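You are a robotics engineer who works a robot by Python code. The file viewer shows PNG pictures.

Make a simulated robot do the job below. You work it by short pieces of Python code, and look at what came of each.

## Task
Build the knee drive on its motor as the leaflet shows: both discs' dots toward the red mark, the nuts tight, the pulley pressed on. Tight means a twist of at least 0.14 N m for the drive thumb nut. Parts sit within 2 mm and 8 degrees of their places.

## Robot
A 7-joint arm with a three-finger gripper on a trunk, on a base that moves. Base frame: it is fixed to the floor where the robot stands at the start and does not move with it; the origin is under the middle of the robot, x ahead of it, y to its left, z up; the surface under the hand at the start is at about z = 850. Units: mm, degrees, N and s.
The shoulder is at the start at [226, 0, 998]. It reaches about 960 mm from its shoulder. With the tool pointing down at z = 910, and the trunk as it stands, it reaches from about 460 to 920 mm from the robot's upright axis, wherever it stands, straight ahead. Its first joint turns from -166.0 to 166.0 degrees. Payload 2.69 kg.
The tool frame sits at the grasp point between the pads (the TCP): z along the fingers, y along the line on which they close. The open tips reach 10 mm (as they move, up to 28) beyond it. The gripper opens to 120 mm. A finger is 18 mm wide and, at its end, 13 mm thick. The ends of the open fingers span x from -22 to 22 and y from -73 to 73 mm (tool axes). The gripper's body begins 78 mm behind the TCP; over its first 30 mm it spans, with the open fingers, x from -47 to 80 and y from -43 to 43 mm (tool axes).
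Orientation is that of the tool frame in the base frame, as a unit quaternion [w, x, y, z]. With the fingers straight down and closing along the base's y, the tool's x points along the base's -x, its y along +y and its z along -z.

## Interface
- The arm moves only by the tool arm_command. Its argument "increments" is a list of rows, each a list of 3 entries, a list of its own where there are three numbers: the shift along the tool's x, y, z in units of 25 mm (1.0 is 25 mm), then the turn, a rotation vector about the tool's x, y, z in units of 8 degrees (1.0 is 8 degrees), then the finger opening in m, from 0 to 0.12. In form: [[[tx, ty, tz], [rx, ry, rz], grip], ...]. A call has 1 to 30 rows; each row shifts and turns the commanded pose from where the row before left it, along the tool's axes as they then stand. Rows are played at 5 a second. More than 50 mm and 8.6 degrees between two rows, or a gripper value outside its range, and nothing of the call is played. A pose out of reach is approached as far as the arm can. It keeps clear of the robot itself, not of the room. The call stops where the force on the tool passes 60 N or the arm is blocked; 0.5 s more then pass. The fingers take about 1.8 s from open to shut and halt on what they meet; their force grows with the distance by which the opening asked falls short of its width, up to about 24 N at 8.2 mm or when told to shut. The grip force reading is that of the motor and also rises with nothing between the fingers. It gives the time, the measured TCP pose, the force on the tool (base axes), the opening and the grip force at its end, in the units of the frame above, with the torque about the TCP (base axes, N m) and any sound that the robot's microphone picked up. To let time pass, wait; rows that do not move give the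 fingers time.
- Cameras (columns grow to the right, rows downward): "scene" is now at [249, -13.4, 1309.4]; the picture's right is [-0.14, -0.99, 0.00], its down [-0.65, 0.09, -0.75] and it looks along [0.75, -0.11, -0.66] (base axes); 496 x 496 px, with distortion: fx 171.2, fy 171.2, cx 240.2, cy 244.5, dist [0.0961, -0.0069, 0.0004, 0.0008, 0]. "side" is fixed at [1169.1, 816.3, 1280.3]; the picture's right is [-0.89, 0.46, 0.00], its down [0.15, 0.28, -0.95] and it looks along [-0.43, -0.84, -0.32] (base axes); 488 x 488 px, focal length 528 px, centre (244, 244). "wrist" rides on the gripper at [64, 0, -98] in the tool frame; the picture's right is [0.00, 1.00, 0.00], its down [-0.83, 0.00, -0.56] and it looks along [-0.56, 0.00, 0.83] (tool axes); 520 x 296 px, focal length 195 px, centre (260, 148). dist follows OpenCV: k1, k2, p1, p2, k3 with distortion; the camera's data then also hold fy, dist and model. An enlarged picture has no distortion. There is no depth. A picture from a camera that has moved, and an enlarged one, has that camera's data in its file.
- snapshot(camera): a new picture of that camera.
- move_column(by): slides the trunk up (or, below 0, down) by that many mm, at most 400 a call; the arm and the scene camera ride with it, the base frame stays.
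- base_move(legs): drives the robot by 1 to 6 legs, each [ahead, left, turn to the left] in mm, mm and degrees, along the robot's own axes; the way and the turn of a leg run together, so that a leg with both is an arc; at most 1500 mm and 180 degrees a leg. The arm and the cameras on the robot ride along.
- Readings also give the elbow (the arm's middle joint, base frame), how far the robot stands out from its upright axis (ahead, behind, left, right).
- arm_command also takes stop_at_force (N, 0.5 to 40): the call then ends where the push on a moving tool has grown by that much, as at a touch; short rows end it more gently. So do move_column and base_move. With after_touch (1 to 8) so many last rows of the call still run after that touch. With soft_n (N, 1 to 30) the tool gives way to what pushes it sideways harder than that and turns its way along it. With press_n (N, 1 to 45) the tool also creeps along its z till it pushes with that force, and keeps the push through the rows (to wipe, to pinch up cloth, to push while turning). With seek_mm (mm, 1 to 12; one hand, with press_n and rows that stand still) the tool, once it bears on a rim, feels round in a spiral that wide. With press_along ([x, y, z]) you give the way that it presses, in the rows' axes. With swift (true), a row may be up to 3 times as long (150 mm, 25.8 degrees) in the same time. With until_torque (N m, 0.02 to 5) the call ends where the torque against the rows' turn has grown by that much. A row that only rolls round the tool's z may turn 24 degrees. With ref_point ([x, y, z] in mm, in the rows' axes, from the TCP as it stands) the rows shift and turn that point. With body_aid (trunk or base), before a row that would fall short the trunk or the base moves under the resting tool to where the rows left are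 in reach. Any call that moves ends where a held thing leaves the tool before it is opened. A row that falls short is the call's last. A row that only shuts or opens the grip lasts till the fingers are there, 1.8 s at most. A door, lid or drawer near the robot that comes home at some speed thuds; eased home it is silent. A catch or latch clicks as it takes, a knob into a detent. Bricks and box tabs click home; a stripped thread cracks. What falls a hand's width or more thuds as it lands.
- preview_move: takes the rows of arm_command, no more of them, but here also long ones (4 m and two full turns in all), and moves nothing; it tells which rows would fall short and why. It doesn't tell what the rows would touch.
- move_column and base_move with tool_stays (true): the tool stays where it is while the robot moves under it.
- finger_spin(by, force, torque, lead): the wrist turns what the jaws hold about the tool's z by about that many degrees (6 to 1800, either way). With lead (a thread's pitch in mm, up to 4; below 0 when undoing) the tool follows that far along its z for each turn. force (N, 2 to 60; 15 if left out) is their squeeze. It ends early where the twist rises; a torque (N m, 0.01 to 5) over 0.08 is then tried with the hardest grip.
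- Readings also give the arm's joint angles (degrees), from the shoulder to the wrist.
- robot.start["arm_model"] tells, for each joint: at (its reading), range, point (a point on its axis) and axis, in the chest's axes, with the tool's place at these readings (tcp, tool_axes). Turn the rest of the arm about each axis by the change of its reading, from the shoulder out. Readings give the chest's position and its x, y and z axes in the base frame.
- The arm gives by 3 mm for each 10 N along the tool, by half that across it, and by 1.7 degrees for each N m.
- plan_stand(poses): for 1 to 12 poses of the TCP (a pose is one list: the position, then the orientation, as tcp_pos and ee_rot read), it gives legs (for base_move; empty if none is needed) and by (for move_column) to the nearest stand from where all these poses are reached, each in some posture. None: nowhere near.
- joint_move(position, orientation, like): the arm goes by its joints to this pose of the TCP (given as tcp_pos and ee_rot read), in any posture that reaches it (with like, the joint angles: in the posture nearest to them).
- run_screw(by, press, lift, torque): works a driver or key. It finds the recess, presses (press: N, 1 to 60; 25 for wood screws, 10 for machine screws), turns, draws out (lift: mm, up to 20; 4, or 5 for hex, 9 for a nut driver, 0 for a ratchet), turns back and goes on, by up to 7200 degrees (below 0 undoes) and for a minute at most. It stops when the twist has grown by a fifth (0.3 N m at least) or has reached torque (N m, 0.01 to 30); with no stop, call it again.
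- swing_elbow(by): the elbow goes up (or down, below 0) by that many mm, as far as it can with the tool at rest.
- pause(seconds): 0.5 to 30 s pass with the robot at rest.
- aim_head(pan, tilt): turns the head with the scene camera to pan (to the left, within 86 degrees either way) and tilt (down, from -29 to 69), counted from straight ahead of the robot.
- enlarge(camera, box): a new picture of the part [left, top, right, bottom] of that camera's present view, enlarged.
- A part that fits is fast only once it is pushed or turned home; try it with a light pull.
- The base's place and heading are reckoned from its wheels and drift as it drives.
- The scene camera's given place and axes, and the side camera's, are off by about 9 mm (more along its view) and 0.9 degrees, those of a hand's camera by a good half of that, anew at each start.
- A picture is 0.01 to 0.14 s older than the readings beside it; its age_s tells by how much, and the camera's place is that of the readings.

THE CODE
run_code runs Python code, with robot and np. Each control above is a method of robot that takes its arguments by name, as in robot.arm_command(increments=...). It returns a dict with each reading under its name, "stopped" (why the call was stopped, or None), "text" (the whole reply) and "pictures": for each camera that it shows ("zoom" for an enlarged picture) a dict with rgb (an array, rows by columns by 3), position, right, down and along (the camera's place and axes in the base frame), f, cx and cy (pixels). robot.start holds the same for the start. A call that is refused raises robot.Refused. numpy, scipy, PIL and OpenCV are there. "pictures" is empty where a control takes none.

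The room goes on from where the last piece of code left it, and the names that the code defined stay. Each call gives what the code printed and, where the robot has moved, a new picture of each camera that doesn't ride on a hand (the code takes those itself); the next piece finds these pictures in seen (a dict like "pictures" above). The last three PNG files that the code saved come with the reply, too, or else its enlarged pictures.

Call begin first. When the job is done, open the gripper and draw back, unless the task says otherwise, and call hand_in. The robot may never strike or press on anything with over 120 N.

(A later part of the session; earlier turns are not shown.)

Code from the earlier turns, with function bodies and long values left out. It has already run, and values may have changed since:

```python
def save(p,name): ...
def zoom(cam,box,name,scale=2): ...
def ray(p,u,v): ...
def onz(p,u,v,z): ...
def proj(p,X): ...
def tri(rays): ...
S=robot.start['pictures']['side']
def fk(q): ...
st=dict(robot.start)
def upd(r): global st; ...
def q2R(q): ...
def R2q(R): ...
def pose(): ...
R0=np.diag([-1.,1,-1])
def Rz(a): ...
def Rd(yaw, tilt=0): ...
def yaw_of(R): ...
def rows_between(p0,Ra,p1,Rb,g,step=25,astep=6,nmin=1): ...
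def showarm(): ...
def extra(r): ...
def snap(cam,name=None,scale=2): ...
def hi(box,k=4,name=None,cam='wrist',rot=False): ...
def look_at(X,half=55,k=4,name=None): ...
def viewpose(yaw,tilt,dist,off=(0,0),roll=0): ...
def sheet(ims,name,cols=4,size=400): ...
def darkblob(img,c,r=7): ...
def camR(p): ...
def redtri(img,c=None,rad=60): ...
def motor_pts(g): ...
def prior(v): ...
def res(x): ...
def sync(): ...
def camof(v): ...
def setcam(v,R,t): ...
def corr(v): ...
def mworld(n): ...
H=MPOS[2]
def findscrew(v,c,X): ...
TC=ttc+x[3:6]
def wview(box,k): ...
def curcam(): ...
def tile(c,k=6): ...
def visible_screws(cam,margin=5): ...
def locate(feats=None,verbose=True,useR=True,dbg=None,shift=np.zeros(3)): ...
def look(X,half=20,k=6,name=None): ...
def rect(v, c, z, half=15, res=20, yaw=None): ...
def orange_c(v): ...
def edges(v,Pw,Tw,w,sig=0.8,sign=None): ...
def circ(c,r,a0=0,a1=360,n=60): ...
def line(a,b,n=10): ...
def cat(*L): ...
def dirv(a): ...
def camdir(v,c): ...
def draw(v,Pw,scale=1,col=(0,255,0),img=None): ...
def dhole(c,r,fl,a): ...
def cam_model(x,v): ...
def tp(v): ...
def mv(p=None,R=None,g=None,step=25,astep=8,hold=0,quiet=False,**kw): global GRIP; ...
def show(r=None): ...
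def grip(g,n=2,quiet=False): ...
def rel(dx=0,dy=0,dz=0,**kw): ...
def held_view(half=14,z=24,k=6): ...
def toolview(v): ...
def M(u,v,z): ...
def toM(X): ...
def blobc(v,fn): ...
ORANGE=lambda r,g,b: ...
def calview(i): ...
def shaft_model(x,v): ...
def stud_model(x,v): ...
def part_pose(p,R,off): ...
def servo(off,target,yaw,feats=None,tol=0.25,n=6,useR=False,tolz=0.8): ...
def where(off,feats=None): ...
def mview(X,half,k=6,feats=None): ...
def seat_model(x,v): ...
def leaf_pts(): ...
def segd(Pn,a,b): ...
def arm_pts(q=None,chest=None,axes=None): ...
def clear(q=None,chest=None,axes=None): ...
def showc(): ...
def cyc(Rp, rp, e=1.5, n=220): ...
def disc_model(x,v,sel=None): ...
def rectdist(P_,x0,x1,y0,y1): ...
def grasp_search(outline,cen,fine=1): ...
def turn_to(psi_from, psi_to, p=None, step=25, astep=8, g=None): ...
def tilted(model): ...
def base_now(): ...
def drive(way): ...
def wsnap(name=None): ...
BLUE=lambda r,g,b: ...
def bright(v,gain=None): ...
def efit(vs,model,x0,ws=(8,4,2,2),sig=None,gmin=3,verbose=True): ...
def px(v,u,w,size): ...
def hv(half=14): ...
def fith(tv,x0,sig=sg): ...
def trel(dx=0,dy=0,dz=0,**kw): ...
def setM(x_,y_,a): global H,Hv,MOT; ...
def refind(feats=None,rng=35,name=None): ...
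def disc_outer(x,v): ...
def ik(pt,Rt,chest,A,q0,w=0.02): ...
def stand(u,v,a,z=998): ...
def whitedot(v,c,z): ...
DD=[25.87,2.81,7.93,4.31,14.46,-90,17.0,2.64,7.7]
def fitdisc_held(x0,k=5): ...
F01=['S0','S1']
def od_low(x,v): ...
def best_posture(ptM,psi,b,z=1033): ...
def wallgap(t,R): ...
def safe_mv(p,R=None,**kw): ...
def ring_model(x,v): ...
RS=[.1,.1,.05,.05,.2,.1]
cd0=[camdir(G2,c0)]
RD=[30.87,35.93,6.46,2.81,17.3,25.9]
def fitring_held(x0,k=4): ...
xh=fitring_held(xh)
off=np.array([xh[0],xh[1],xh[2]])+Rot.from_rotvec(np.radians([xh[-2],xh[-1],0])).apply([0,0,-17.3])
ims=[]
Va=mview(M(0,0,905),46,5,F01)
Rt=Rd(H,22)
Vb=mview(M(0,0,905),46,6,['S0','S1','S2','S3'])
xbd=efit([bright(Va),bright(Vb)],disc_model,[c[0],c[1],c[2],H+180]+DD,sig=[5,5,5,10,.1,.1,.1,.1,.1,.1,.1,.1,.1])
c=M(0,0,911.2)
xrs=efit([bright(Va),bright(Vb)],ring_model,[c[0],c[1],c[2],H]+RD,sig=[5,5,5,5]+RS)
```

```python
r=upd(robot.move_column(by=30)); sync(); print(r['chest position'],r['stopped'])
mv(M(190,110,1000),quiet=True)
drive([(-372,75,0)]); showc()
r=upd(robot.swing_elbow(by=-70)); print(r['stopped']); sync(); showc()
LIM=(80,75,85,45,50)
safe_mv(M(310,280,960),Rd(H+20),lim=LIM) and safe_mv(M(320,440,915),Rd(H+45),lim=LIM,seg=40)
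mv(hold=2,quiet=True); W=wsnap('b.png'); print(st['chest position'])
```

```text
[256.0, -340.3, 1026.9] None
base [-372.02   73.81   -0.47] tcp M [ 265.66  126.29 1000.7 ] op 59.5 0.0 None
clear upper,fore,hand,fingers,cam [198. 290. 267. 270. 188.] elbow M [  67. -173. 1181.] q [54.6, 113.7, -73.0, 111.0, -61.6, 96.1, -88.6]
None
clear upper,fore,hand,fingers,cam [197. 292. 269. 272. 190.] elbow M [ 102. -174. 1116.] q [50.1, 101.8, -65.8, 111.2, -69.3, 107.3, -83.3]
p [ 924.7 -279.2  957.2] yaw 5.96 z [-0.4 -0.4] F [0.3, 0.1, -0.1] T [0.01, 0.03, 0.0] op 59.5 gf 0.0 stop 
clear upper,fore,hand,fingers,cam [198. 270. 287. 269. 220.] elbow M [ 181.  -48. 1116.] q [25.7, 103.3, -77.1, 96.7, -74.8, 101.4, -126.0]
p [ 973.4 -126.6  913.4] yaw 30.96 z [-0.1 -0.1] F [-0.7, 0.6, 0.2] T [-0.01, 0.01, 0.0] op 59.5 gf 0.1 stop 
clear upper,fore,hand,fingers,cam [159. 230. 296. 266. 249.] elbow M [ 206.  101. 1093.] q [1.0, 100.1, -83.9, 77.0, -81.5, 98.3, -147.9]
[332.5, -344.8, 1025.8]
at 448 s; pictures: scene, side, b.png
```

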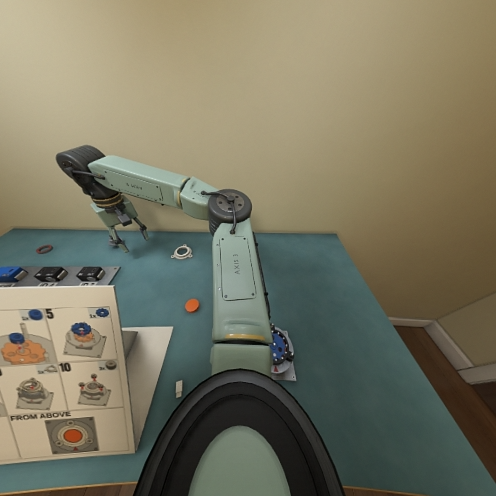

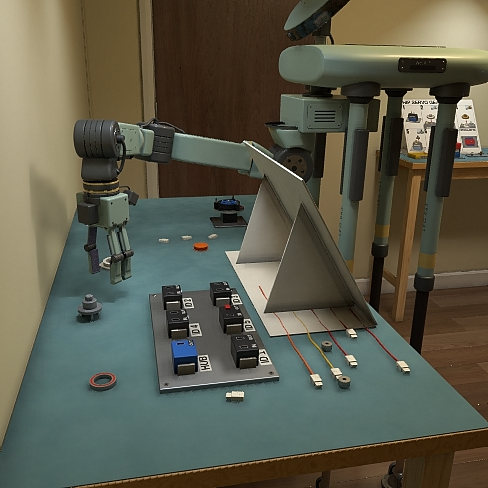

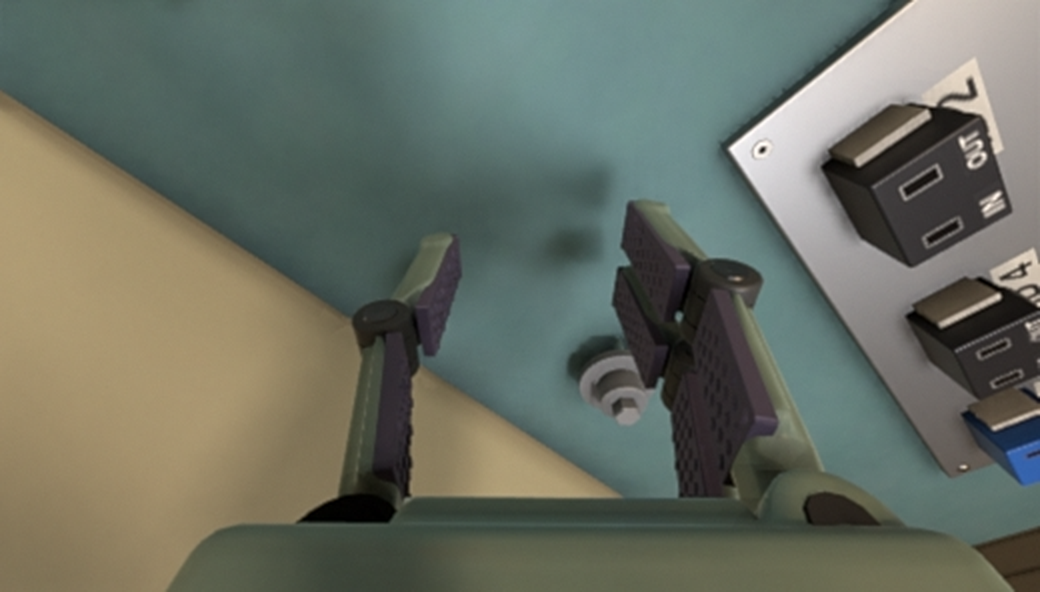

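```python
grip(0.12,3,True)
CAR=onz(W,614/2-.5,384/2-.5,871); print(toM(CAR))
safe_mv(M(318,440,890),Rd(H+65),lim=LIM); mv(hold=2,quiet=True)
K1=bright(look(CAR+[0,0,-2],36,6)); 
safe_mv(M(318,450,945),Rd(H+20),lim=LIM); safe_mv(np.r_[CAR[:2],935],Rd(H),lim=LIM,seg=30); mv(hold=2,quiet=True)
K2=bright(look(CAR,32,6))
sheet([K1['rgb'],K2['rgb']],'a.png',2,780)
KS=zoom('side',[70,286,110,326],'b.png',2)
```

```text
[349.8  530.23 871.  ]
p [ 972.5 -125.6  888.5] yaw 51.03 z [0. 0.] F [-0.2, -0.4, -0.1] T [-0.04, 0.01, -0.01] op 119.6 gf 0.2 stop 
clear upper,fore,hand,fingers,cam [161. 235. 286. 263. 261.] elbow M [ 209.   98. 1077.] q [1.5, 97.7, -84.6, 78.7, -83.5, 96.7, -167.2]
p [ 972.6 -118.3  943.8] yaw 5.73 z [ 0.  -0.1] F [0.7, -0.4, 0.0] T [0.02, -0.02, 0.01] op 119.6 gf 0.1 stop 
clear upper,fore,hand,fingers,cam [152. 218. 293. 269. 231.] elbow M [ 200.  114. 1113.] q [-1.1, 103.4, -83.7, 73.8, -78.9, 99.6, -123.4]
p [1024.4  -47.   934.6] yaw -13.89 z [-0.4 -0.2] F [0.2, -0.3, 0.7] T [0.0, 0.02, -0.02] op 119.6 gf 0.0 stop 
clear upper,fore,hand,fingers,cam [ 89. 149. 326. 298. 261.] elbow M [ 171.  224. 1104.] q [-19.8, 102.5, -89.0, 44.7, -81.7, 100.0, -115.0]
at 456 s; pictures: scene, side, a.png, b.png
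```

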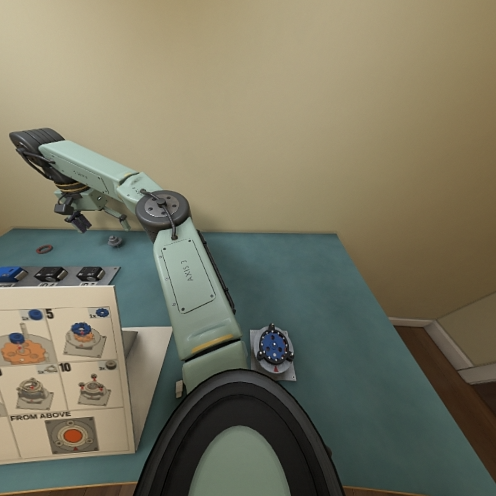

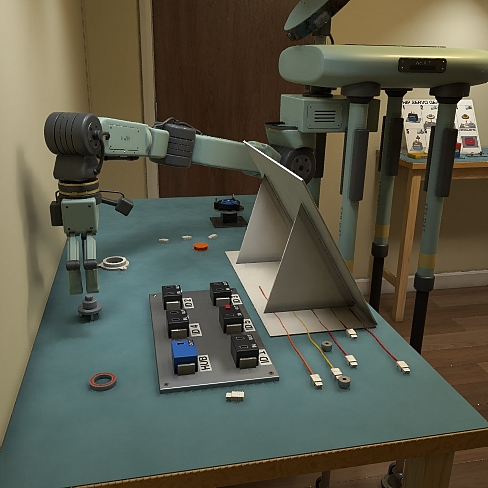

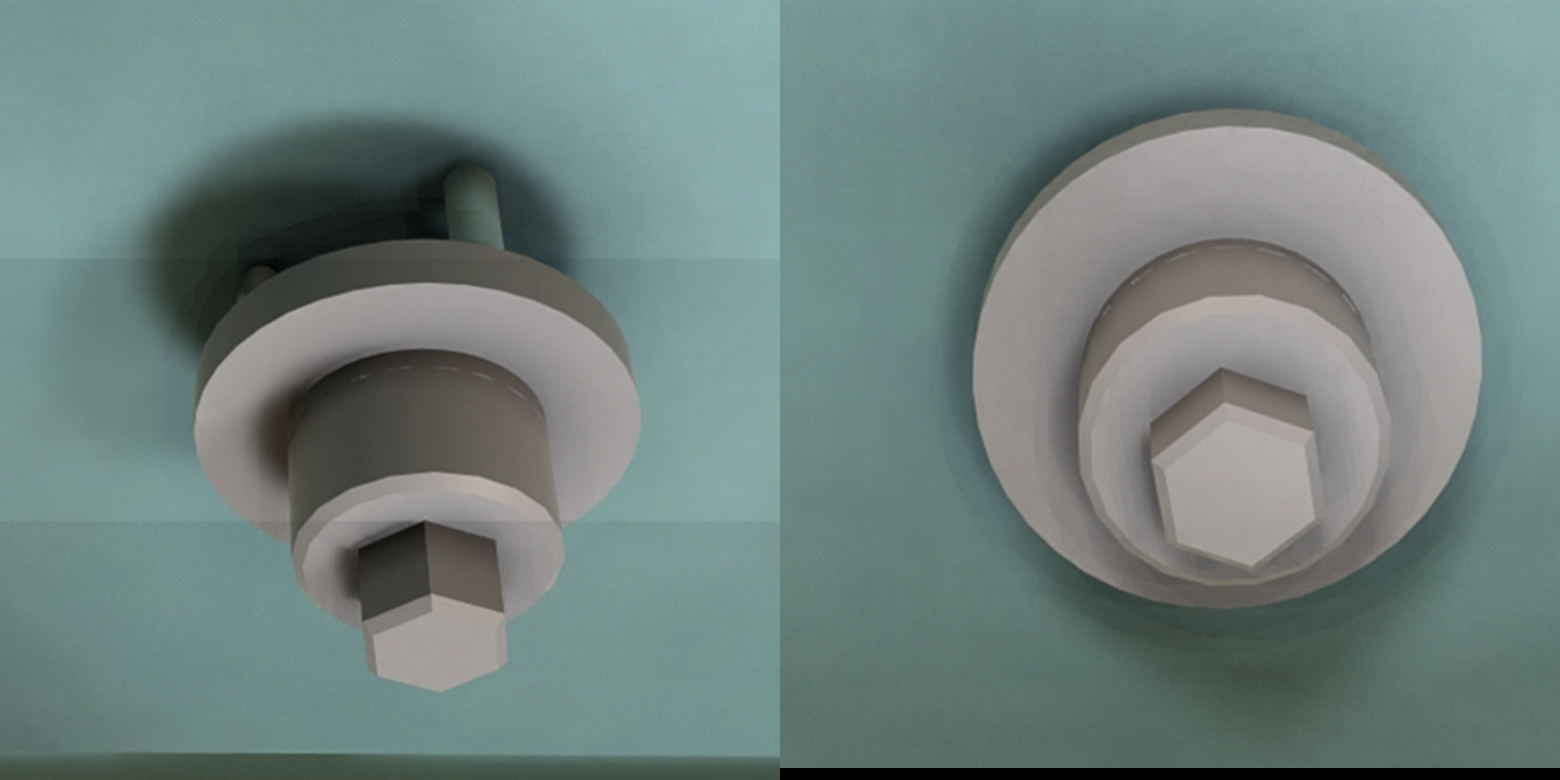

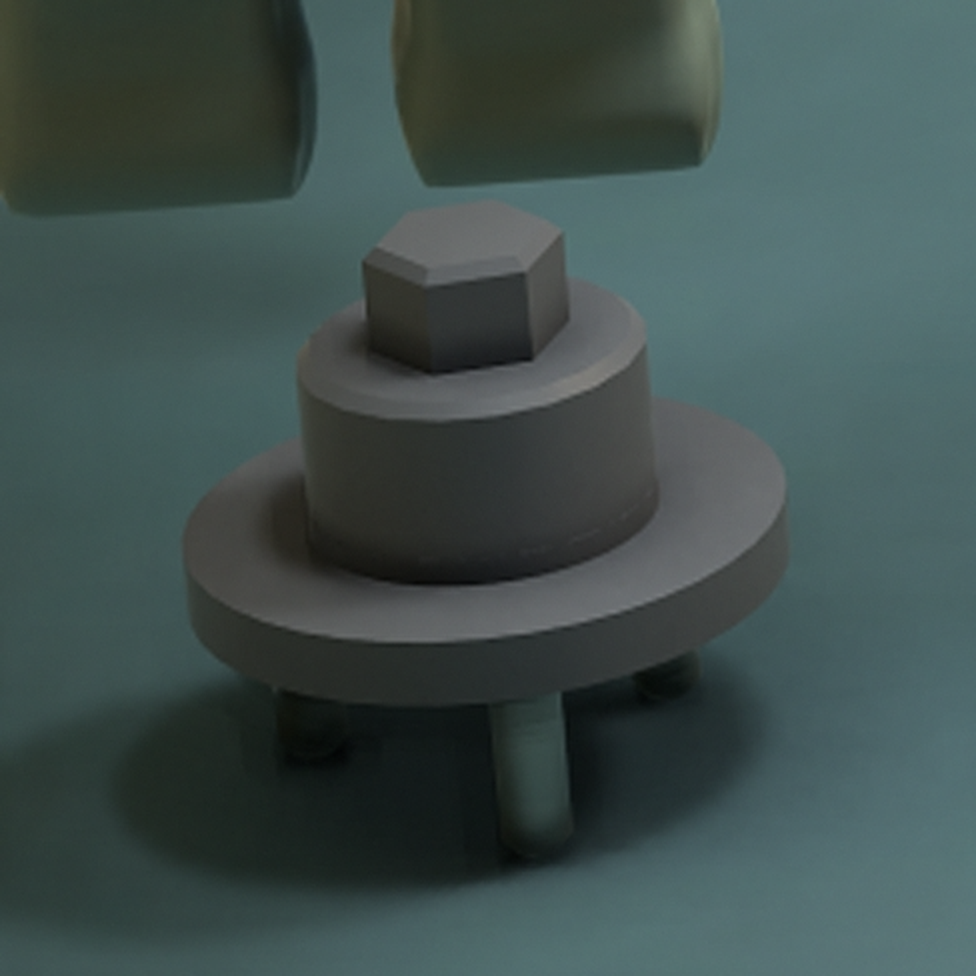

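```python
Xt,e_=tri([ray(K1,*px(K1,437,650,780)),ray(K2,*px(K2,459,491,780))]); print(toM(Xt),e_)
Xf,e_=tri([ray(K1,*px(K1,418,425,780)),ray(K2,*px(K2,448,372,780))]); print(toM(Xf),e_)
vv=[onz(K2,*px(K2,u-780,w,780),Xt[2]) for u,w in [(1227,420),(1302,447),(1312,519),(1250,564),(1173,542),(1164,470)]]
cc=np.mean(vv,0); print([(round(np.linalg.norm(a-cc),2),round(np.degrees(np.arctan2(*(a-cc)[1::-1]))-H,1)) for a in vv])
pin=onz(K1,*px(K1,470,185,780),851.5); print('pin',np.linalg.norm((pin-cc)[:2]),np.degrees(np.arctan2(*(pin-cc)[1::-1]))-H)
def hexa(c,r,a,f=.8,n=8):
    L=[]
    for k in range(6):
        m=np.array(c)+r*dirv(a+60*k); t=dirv(a+60*k+90)*r*0.577*f; L.append(line(m-t,m+t,n))
    return cat(*L)
def sil(c,r,z0,z1,v,n=8):
    cd=camdir(v,c); L=[]
    for s in (90,-90):
        q=np.array([c[0],c[1],0.])+r*dirv(cd+s); L.append(line(q+[0,0,z0],q+[0,0,z1],n))
    return cat(*L)
def car_model(x,v):
    cx,cy,z,a,Rf,tf,rb,hb,rh,hh=x[:10]; c=np.array([cx,cy,z]); cd=camdir(v,c)
    return cat(circ(c,Rf,cd-105,cd+105,50),circ(c-[0,0,tf],Rf,cd-55,cd+55,25),circ(c,rb,cd-60,cd+60,25),circ(c+[0,0,hb-1],rb,cd-80,cd+80,30),hexa(c+[0,0,hh],rh,a))
a0=np.degrees(np.arctan2(*(pin-cc)[1::-1]))
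x0=[cc[0],cc[1],Xf[2],H+ (np.degrees(np.arctan2(*(vv[0]-cc)[1::-1]))-H+30),21,4.5,12.2,14,5.2,Xt[2]-Xf[2]]
def car2(x,v): 
    y=np.array(x[:10]); 
    if v is K1: y[:3]+=x[10:13]
    return car_model(y,v)
xk=efit([K1,K2],car2,x0+[0,0,0],ws=(12,8,4,2,2),sig=[5,5,3,5,2,2,2,3,1,3,.1,.1,.1])
def pinm(x,v): return sil(xk[:3]+xk[10:13]+x[1]*dirv(x[0]),x[2],853,859,v,14)
xp=efit([K1],pinm,[a0,14.46,2.5],ws=(6,3,2),sig=[10,.01,.3]); print('hex flat',(xk[3]-H)%60,'pin',xp[0]-H,(xp[0]-H)%60)
sheet([draw(K1,np.r_[car2(xk,K1)[0],pinm(xp,K1)[0]],2),draw(K2,car2(xk,K2)[0],2)],'a.png',2,780)
```

```text
[348.95 535.23 891.53] [np.float64(0.0021765871341681967), np.float64(0.0021765871345069262)]
[348.78 535.47 868.67] [np.float64(0.16935265301389088), np.float64(0.1693526530136877)]
[(np.float64(6.0), np.float64(190.4)), (np.float64(5.94), np.float64(130.4)), (np.float64(5.97), np.float64(71.1)), (np.float64(5.86), np.float64(11.7)), (np.float64(6.17), np.float64(-49.9)), (np.float64(5.88), np.float64(-108.8))]
pin 15.025668300576232 -138.60321532471926
fit [1024.56  -41.86  869.78  207.38   21.01    5.01   12.14   14.      6.07   20.98    0.03    0.03   -0.11] med res 0.16 inl 0.92
fit [-152.9    14.46    2.53] med res 0.04 inl 1.00
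hex flat 41.51074399546076 pin -138.7727827306583 41.22721726934171
at 456 s; pictures: a.png
```

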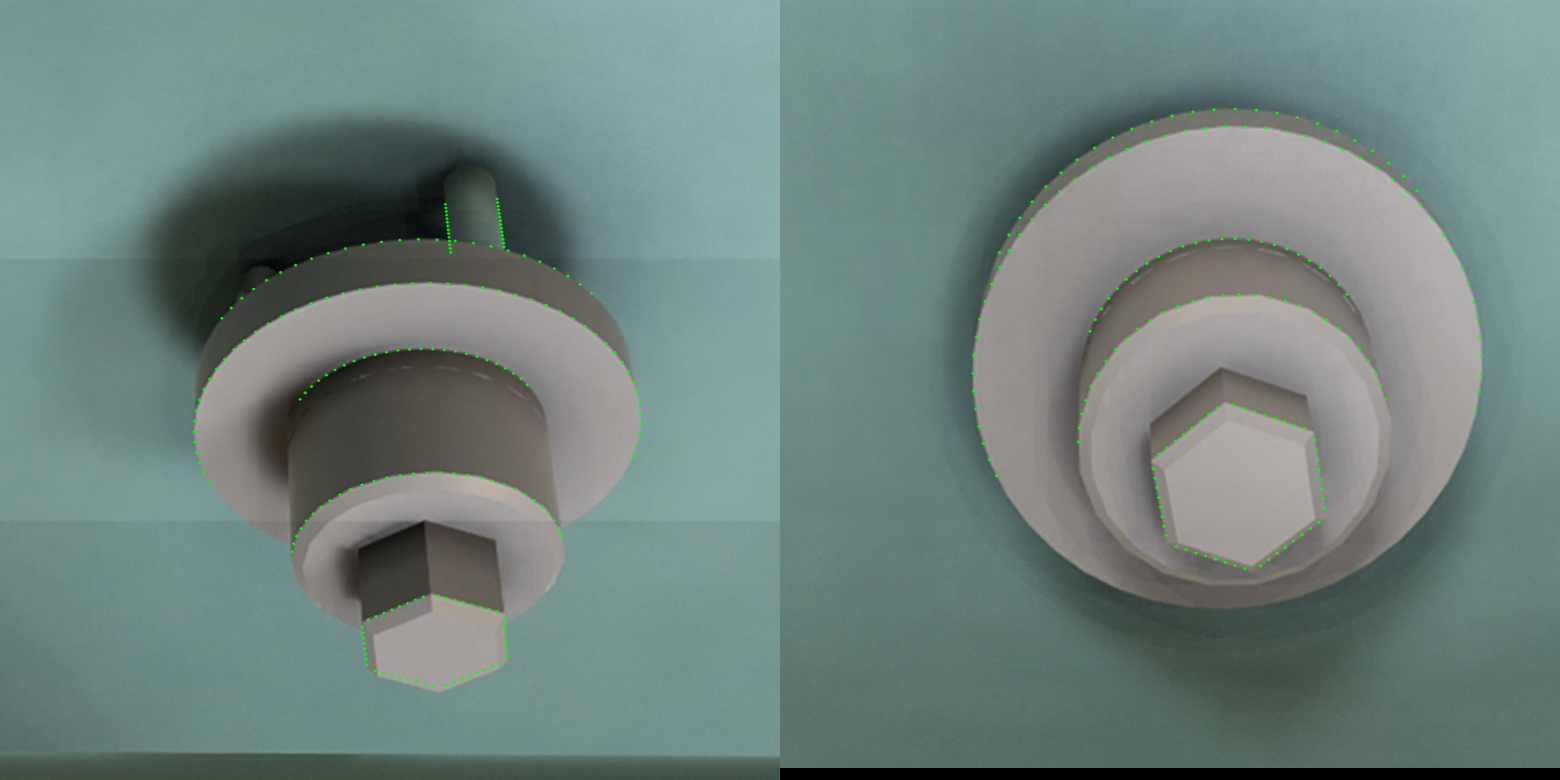

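```python
KD=[21.0,5.0,12.15,14.0,6.05,21.0]; KSg=[.01,.05,.03,.1,.05,.1]
pa=H-18.6; psi=-48.6
grip(0.036,3,True)
assert safe_mv(np.r_[xk[:2],925],Rd(H+psi),lim=LIM); mv(hold=2,quiet=True)
ims=[]
def fitcar_held(x0,k=6):
    p,R=pose(); v=bright(look(p+R@R0@(np.array(x0[:3])+[0,0,6]),28,k)); tv=toolview(v)
    x=efit([tv],tilted(car_model),list(x0[:4])+KD+list(x0[-2:]),ws=(12,8,4,2,2),sig=[5,5,5,5]+KSg+[1,1],verbose=False)
    ims.append(draw(tv,tilted(car_model)(x,tv)[0]))
    print('  carrier in hand',x[:4],'tilt',x[-2:]); return x
xh=fitcar_held([0,0,869.8-925,30,0,0])
trel(xh[0]+.2,xh[1],0,quiet=True,hold=1)
r=rel(dz=xh[2]+29.8,step=2,stop_at_force=3,hold=3)
xh=fitcar_held([0,0,-29.8,30,0,0]); showc()
sheet(ims,'a.png',2,700)
```

```text
p [1025.   -42.5  924.7] yaw -62.93 z [0.1 0.2] F [0.2, -0.3, -0.5] T [0.02, -0.02, 0.03] op 35.9 gf 0.1 stop 
clear upper,fore,hand,fingers,cam [ 90. 150. 325. 296. 284.] elbow M [ 171.  224. 1102.] q [-19.7, 102.3, -90.6, 45.5, -80.7, 98.1, -65.4]
  carrier in hand [  1.3   -0.76 -54.9   30.09] tilt [-0.11  0.02]
p [1024.1  -42.8  899.1] yaw -62.67 z [-0.   0.2] F [-0.18, 0.07, -0.1] T [-0.03, 0.03, 0.02] op 35.9 gf 0.0 stop 
  carrier in hand [ -0.25   0.51 -30.64  30.13] tilt [-0.07  0.09]
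clear upper,fore,hand,fingers,cam [ 96. 158. 319. 293. 275.] elbow M [ 177.  217. 1091.] q [-18.4, 100.6, -91.1, 48.3, -81.3, 96.0, -64.4]
at 466 s; pictures: scene, side, a.png
```

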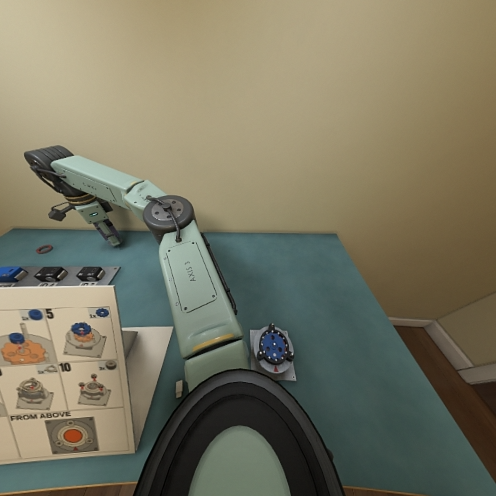

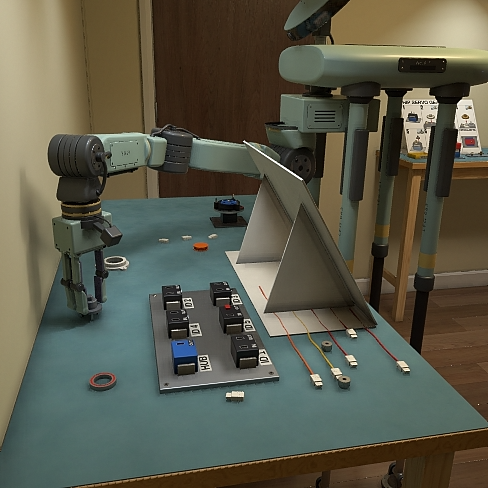

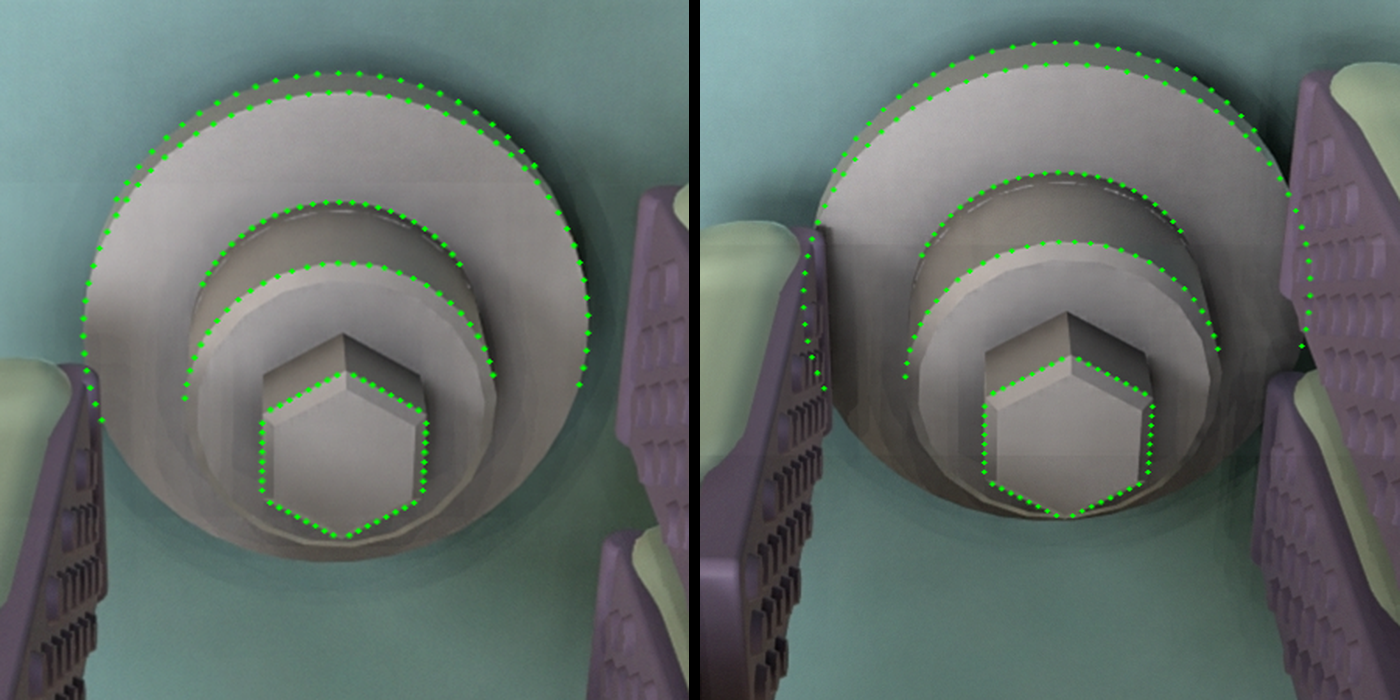

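```python
rel(dz=-1,quiet=True,hold=1); grip(0.027,2,True); grip(0.018,3)
rel(dz=3,step=1,hold=2); ims=[]; xh=fitcar_held([0,0.3,-29.6,30,0,0])
upd(robot.pause(seconds=3)); show(); xh=fitcar_held(xh)
sheet(ims,'a.png',2,700)
assert st['grip_force']>8 and np.abs(xh[-2:]).max()<1.5
rel(dz=15,step=5,quiet=True)
assert safe_mv(M(335,440,945),step=10,lim=LIM) and safe_mv(M(310,280,1000),step=15,lim=LIM) and safe_mv(M(215,105,1005),Rd(H-30),step=15,lim=LIM)
drive([(-585,-30,0)])
r=upd(robot.move_column(by=-20)); sync(); showc()
W=wsnap('b.png')
```

```text
p [1024.8  -42.7  898.5] yaw -62.67 z [-0.   0.2] F [0.11, 0.09, 0.17] T [-0.01, 0.01, 0.0] op 23.5 gf 14.2 stop 
p [1024.7  -42.8  901.6] yaw -62.67 z [-0.   0.2] F [-0.23, -0.17, -0.63] T [-0.02, -0.01, 0.0] op 23.5 gf 14.0 stop 
  carrier in hand [ -0.31   0.28 -29.7   30.47] tilt [0.08 0.16]
p [1024.7  -42.8  901.5] yaw -62.67 z [-0.   0.2] F [-0.12, -0.08, -0.23] T [0.01, 0.02, 0.04] op 23.5 gf 14.0 stop 
  carrier in hand [ -0.34   0.28 -29.6   30.61] tilt [0.09 0.12]
p [ 988.7 -131.1  945.2] yaw -62.67 z [0.1 0.2] F [0.1, -0.5, -0.5] T [0.01, -0.02, 0.02] op 23.5 gf 13.8 stop 
clear upper,fore,hand,fingers,cam [155. 221. 310. 286. 269.] elbow M [ 199.  108. 1120.] q [-0.1, 104.8, -86.1, 71.8, -77.0, 98.0, -58.1]
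p [ 924.7 -280.4  999.9] yaw -62.77 z [-0.   0.2] F [-0.1, -0.2, -0.4] T [-0.01, -0.01, -0.01] op 23.5 gf 13.8 stop 
clear upper,fore,hand,fingers,cam [198. 275. 286. 282. 234.] elbow M [ 172.  -44. 1147.] q [25.8, 108.3, -75.8, 93.8, -70.4, 102.1, -59.0]
p [ 790.  -426.9 1004.5] yaw -44.16 z [0.3 0. ] F [0.8, 0.1, -0.7] T [0.04, -0.04, -0.02] op 23.5 gf 13.9 stop 
clear upper,fore,hand,fingers,cam [198. 265. 237. 239. 158.] elbow M [  51. -205. 1146.] q [59.7, 106.8, -64.0, 119.8, -62.0, 102.6, -82.9]
base [-587.03  -29.82    0.13] tcp M [   0.17   -0.06 1004.8 ] op 23.5 13.9 None
clear upper,fore,hand,fingers,cam [391. 265. 244. 244. 214.] elbow M [-164. -310. 1127.] q [59.7, 106.6, -64.3, 120.1, -62.3, 102.4, -82.7]
at 488 s; pictures: scene, side, a.png, b.png
```

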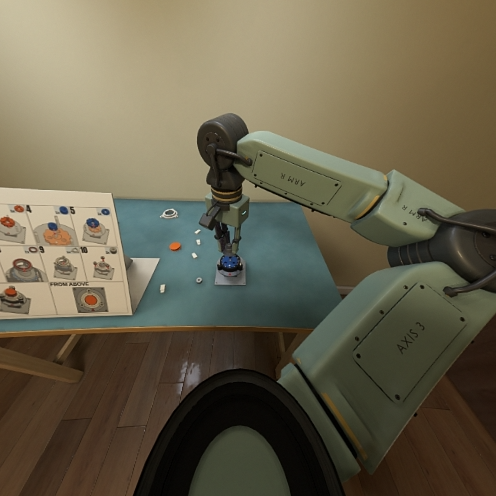

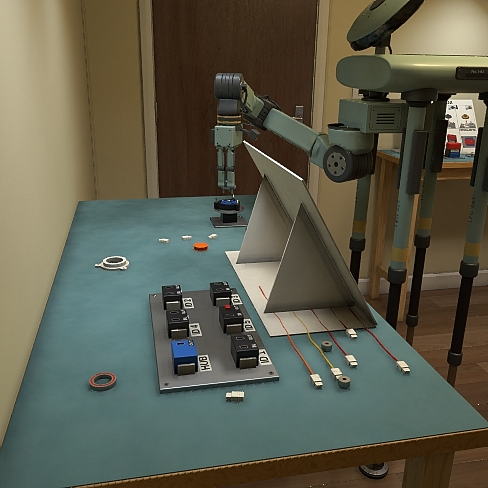

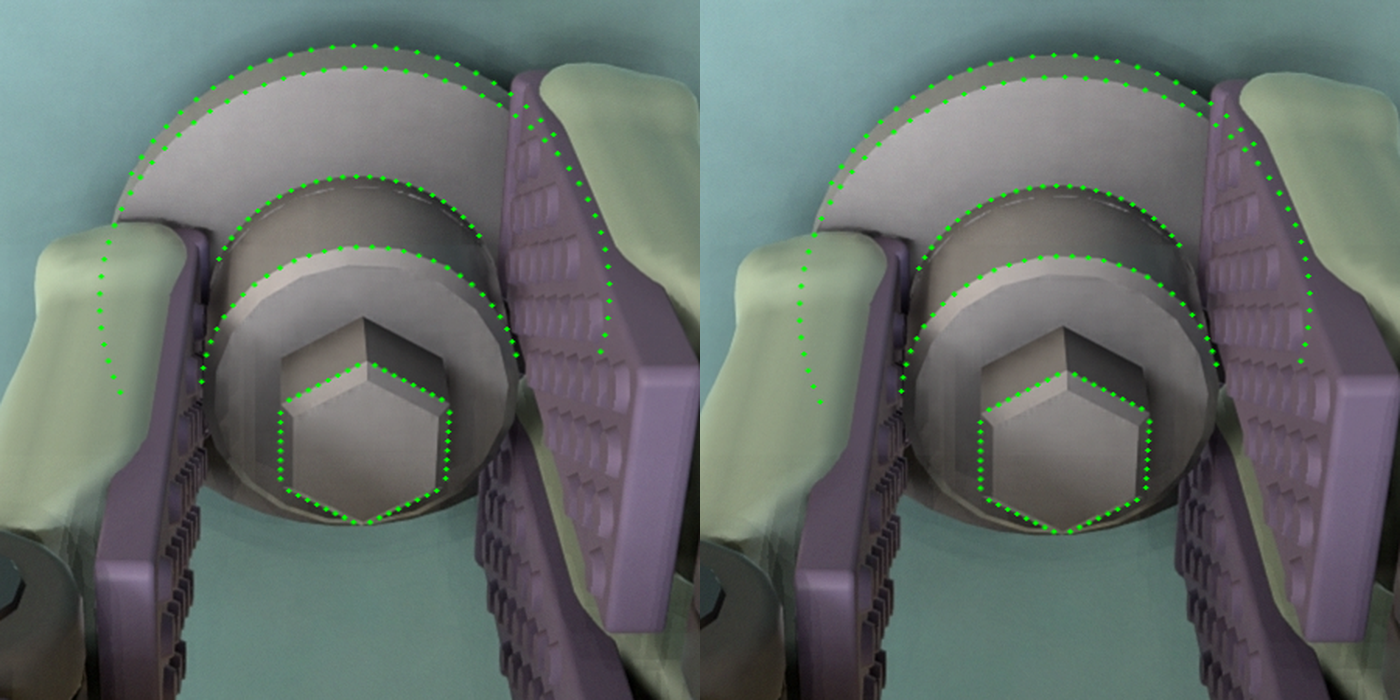

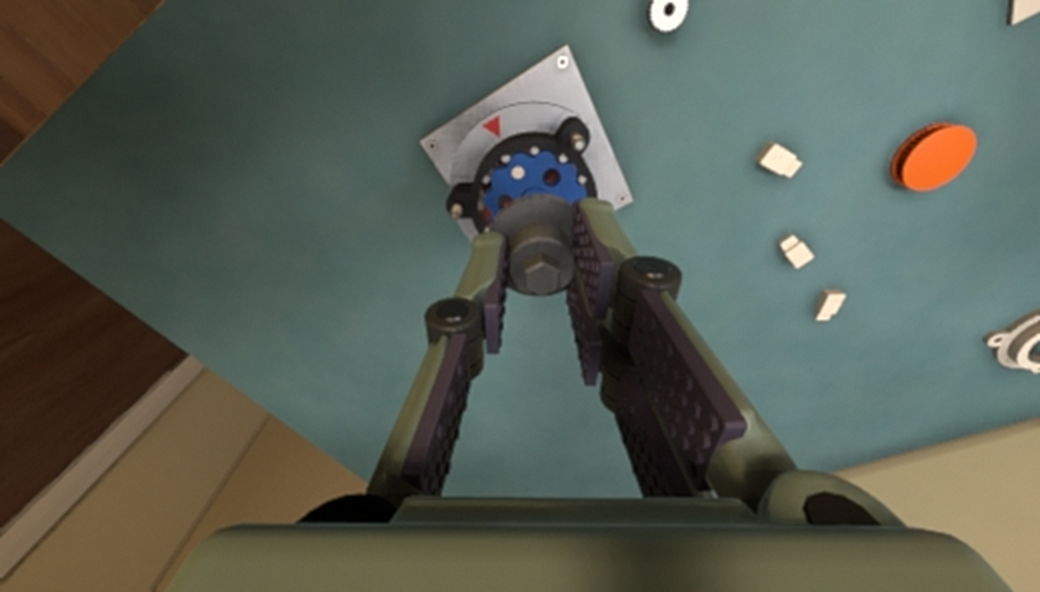

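```python
refind(F01,25)
ims=[]; xh=fitcar_held(xh)
off=np.array([xh[0],xh[1],xh[2]-20])
p,R=servo(off,M(0,-0.2,930),H-xh[3],F01,tol=1,n=2)
p,R=servo(off,M(0,-0.2,912.5),H-xh[3],F01,tol=.3,n=5)
zoom('side',[208,175,252,219],'c.png',1.5)
for dz in (-8,-13):
    r=rel(dz=dz,step=.7,stop_at_force=4,hold=2); X=where(off,F01)
    if r['stopped']: break
xh2=fitcar_held(xh); sheet(ims,'a.png',2,700)
zoom('side',[208,175,252,219],'b.png',1.5);
```

```text
coarse [ 0.36 -1.38 -0.62 -1.2 ]
  motor [ 553.96 -475.69  -14.24] screw distance 84.04118687150101
  carrier in hand [ -0.14   0.28 -30.25  30.37] tilt [-0.04  0.47]
  servo err (M axes) [-1.83 -0.97 -5.9 ] yaw err -0.50 tilt [ 0.18 -0.01]
  servo err (M axes) [-0.35  0.12 -0.36] yaw err -0.01 tilt [0.19 0.06]
  servo err (M axes) [ -0.35   0.12 -17.86] yaw err -0.01 tilt [0.19 0.06]
  servo err (M axes) [ 0.44 -0.02  0.19] yaw err -0.03 tilt [0.23 0.12]
  servo err (M axes) [ 0.42 -0.01  0.19] yaw err -0.02 tilt [0.23 0.12]
  servo err (M axes) [ 0.43 -0.01  0.19] yaw err -0.03 tilt [0.23 0.12]
  servo err (M axes) [-0.12  0.03  0.27] yaw err -0.02 tilt [0.23 0.12]
p [ 554.1 -475.6  954.5] yaw -44.56 z [0.3 0.1] F [-0.07, 0.18, -0.17] T [-0.03, -0.01, 0.0] op 23.5 gf 14.0 stop 
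  part at [  0.16  -0.13 904.15] yaw-H -30.34 tilt [0.21 0.08]
p [ 554.2 -476.   942.4] yaw -44.56 z [0.3 0.1] F [-0.7, 0.4, 1.0] T [-0.01, 0.02, -0.03] op 23.5 gf 14.2 stop stopped in row 18: the force on the tool changed by as much as was asked; the commanded pose now lies on the r
  part at [  0.37  -0.12 894.18] yaw-H -30.33 tilt [0.23 0.08]
  carrier in hand [ -0.15   0.28 -30.19  30.16] tilt [-0.   0.4]
at 501 s; pictures: scene, side, c.png, a.png, b.png
```

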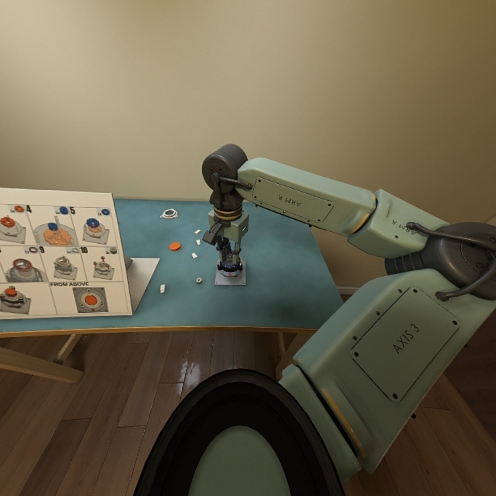

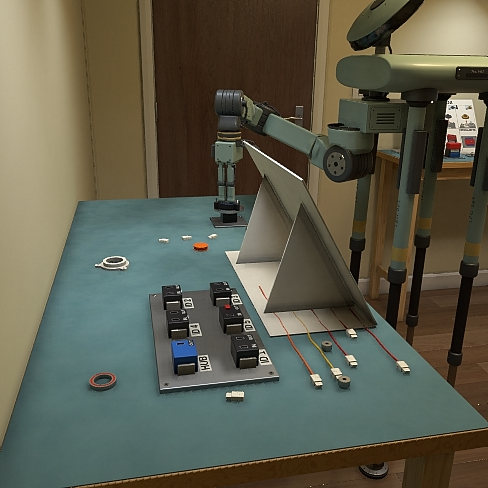

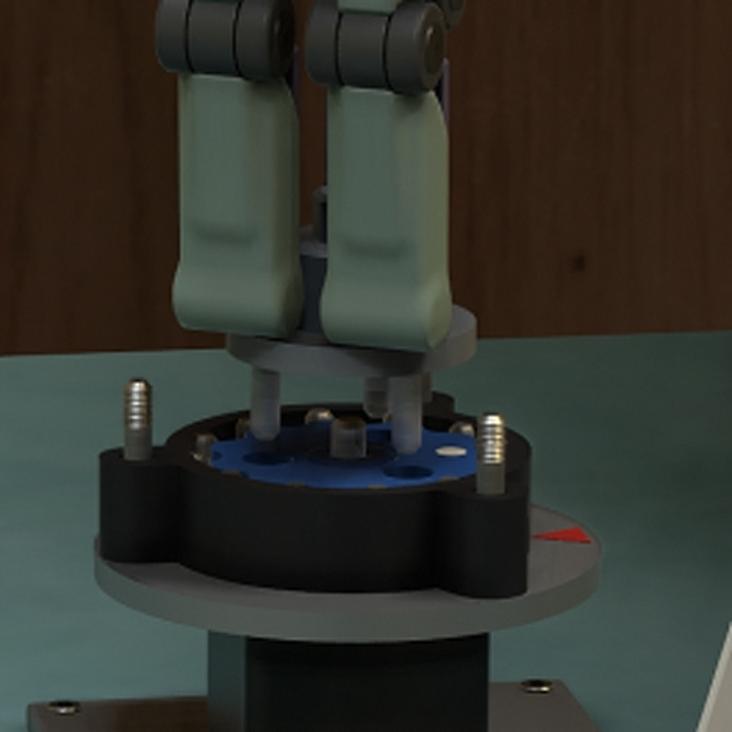

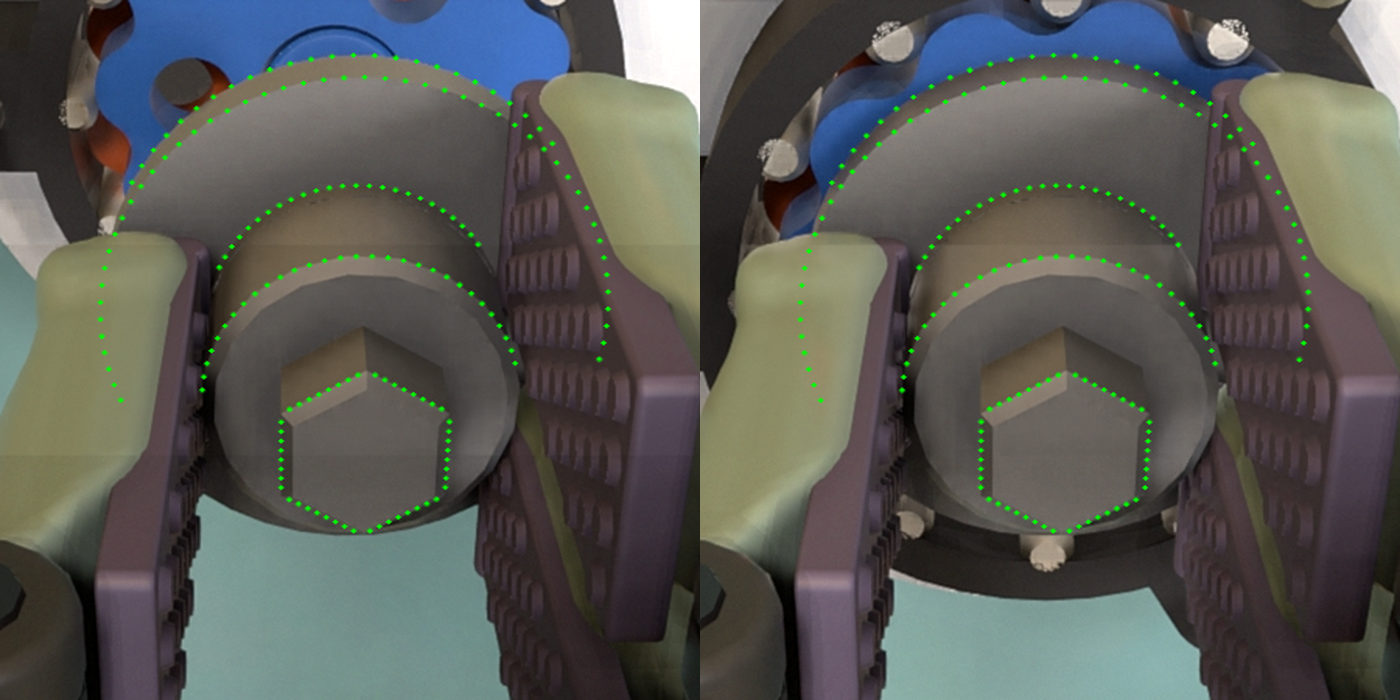

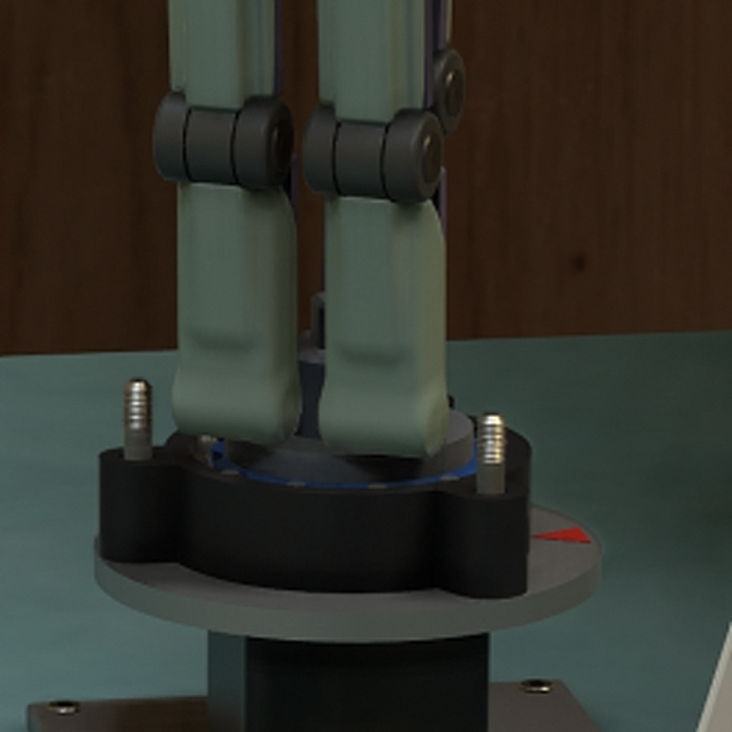

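```python
grip(0.029,2); rel(dz=15,step=3,quiet=True,stop_at_force=4); rel(dz=25,step=10,hold=2,quiet=True); grip(0.07,2,True)
mv(M(0,0,985),Rd(H),hold=3,quiet=True); Va=mview(M(0,0,918),40,5,F01)
mv(M(0,0,985),Rd(H-90),hold=3,quiet=True); Vb=mview(M(0,0,918),40,5,['S1','S2'])
c=M(0,0,914.8)
xks=efit([bright(Va),bright(Vb)],tilted(car_model),[c[0],c[1],c[2],H]+KD+[0,0],sig=[5,5,5,5,.2,.2,.2,.3,.1,.3,3,3]); print(toM(xks[:3]),xks[3]-H)
sheet([draw(v,tilted(car_model)(xks,v)[0],2) for v in (Va,Vb)],'a.png',2,750)
print('bearing (side camera, offset by the carrier)',toM(onz(S,103,380,856))-toM(onz(S,90,308,869))+[349,535,869])
```

```text
p [ 554.2 -476.   942.4] yaw -44.56 z [0.3 0.1] F [0.26, 0.05, 0.11] T [0.0, -0.02, -0.01] op 29.1 gf 0.0 stop 
fit [ 553.83 -475.94  915.03  -14.2    20.97    4.74   12.15   14.17    6.06   20.85    0.07   -0.02] med res 0.12 inl 0.98
[ -0.06  -0.27 915.03] 0.03720045634402247
bearing (side camera, offset by the carrier) [322.41 755.81 856.  ]
at 511 s; pictures: scene, side, a.png
```

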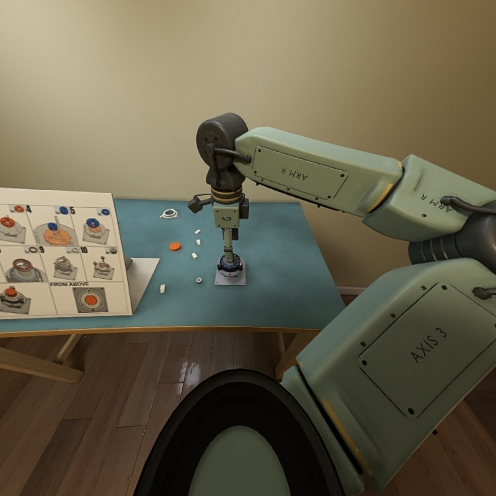

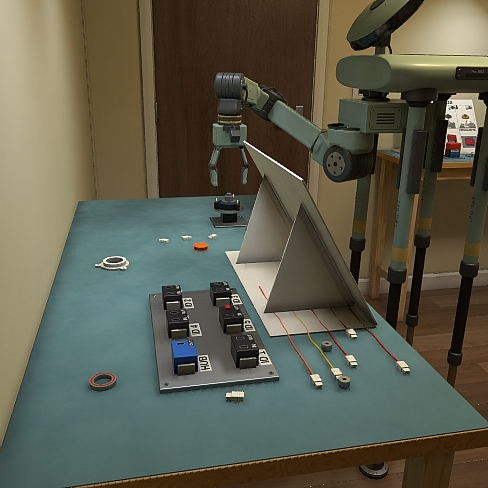

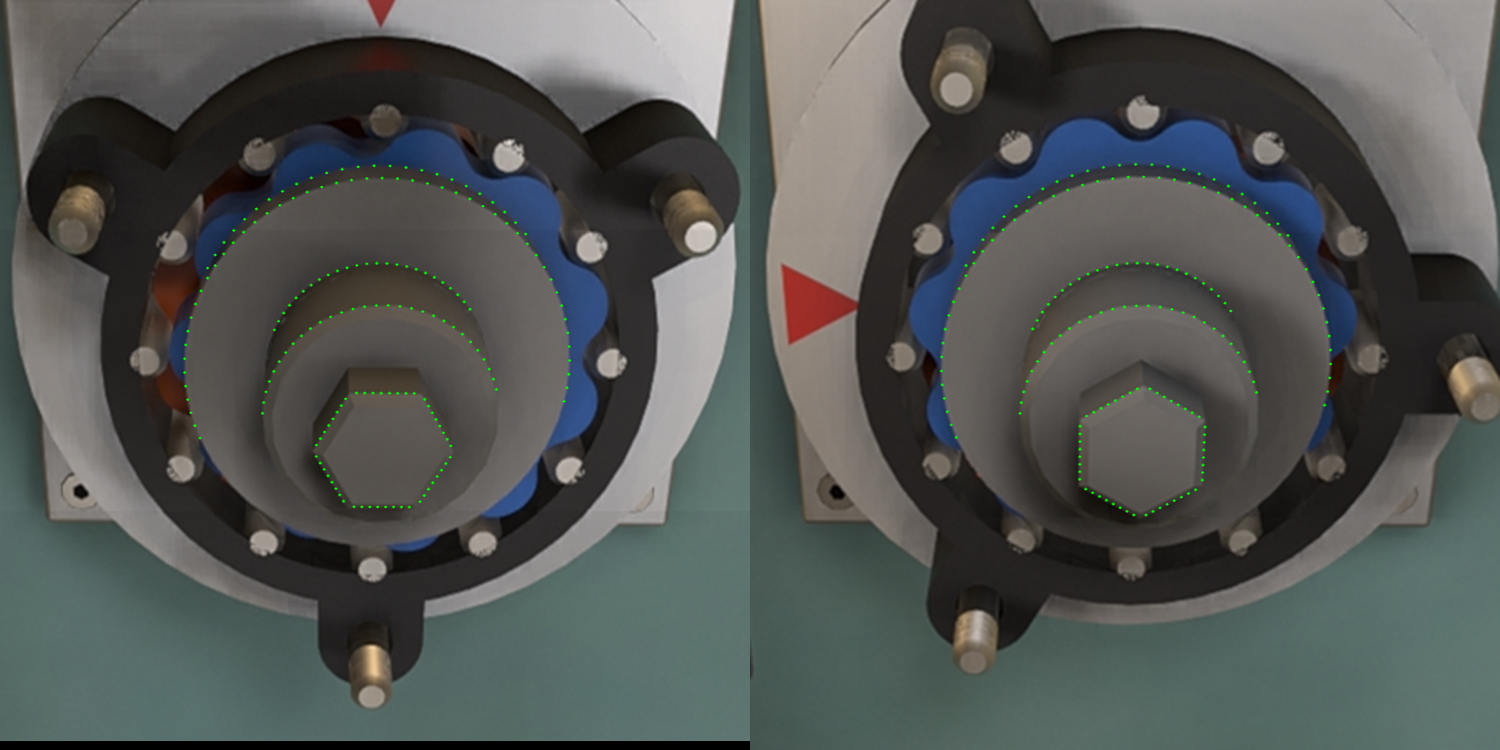

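```python
mv(M(0,0,1015),Rd(H),hold=1,quiet=True)
drive([(-750,-30,0),(-750,1150,0)])
robot.aim_head(pan=45,tilt=35); SC=snap('scene','a.png')
def sfloor(SC,u,v): return toM(onz(SC,u/2,v/2,0))[:2].round()
```

```text
base [-751.9  1137.81    0.14] tcp M [-165.9  1171.58 1016.2 ] op 70.0 0.1 None
at 525 s; pictures: scene, side, a.png
```

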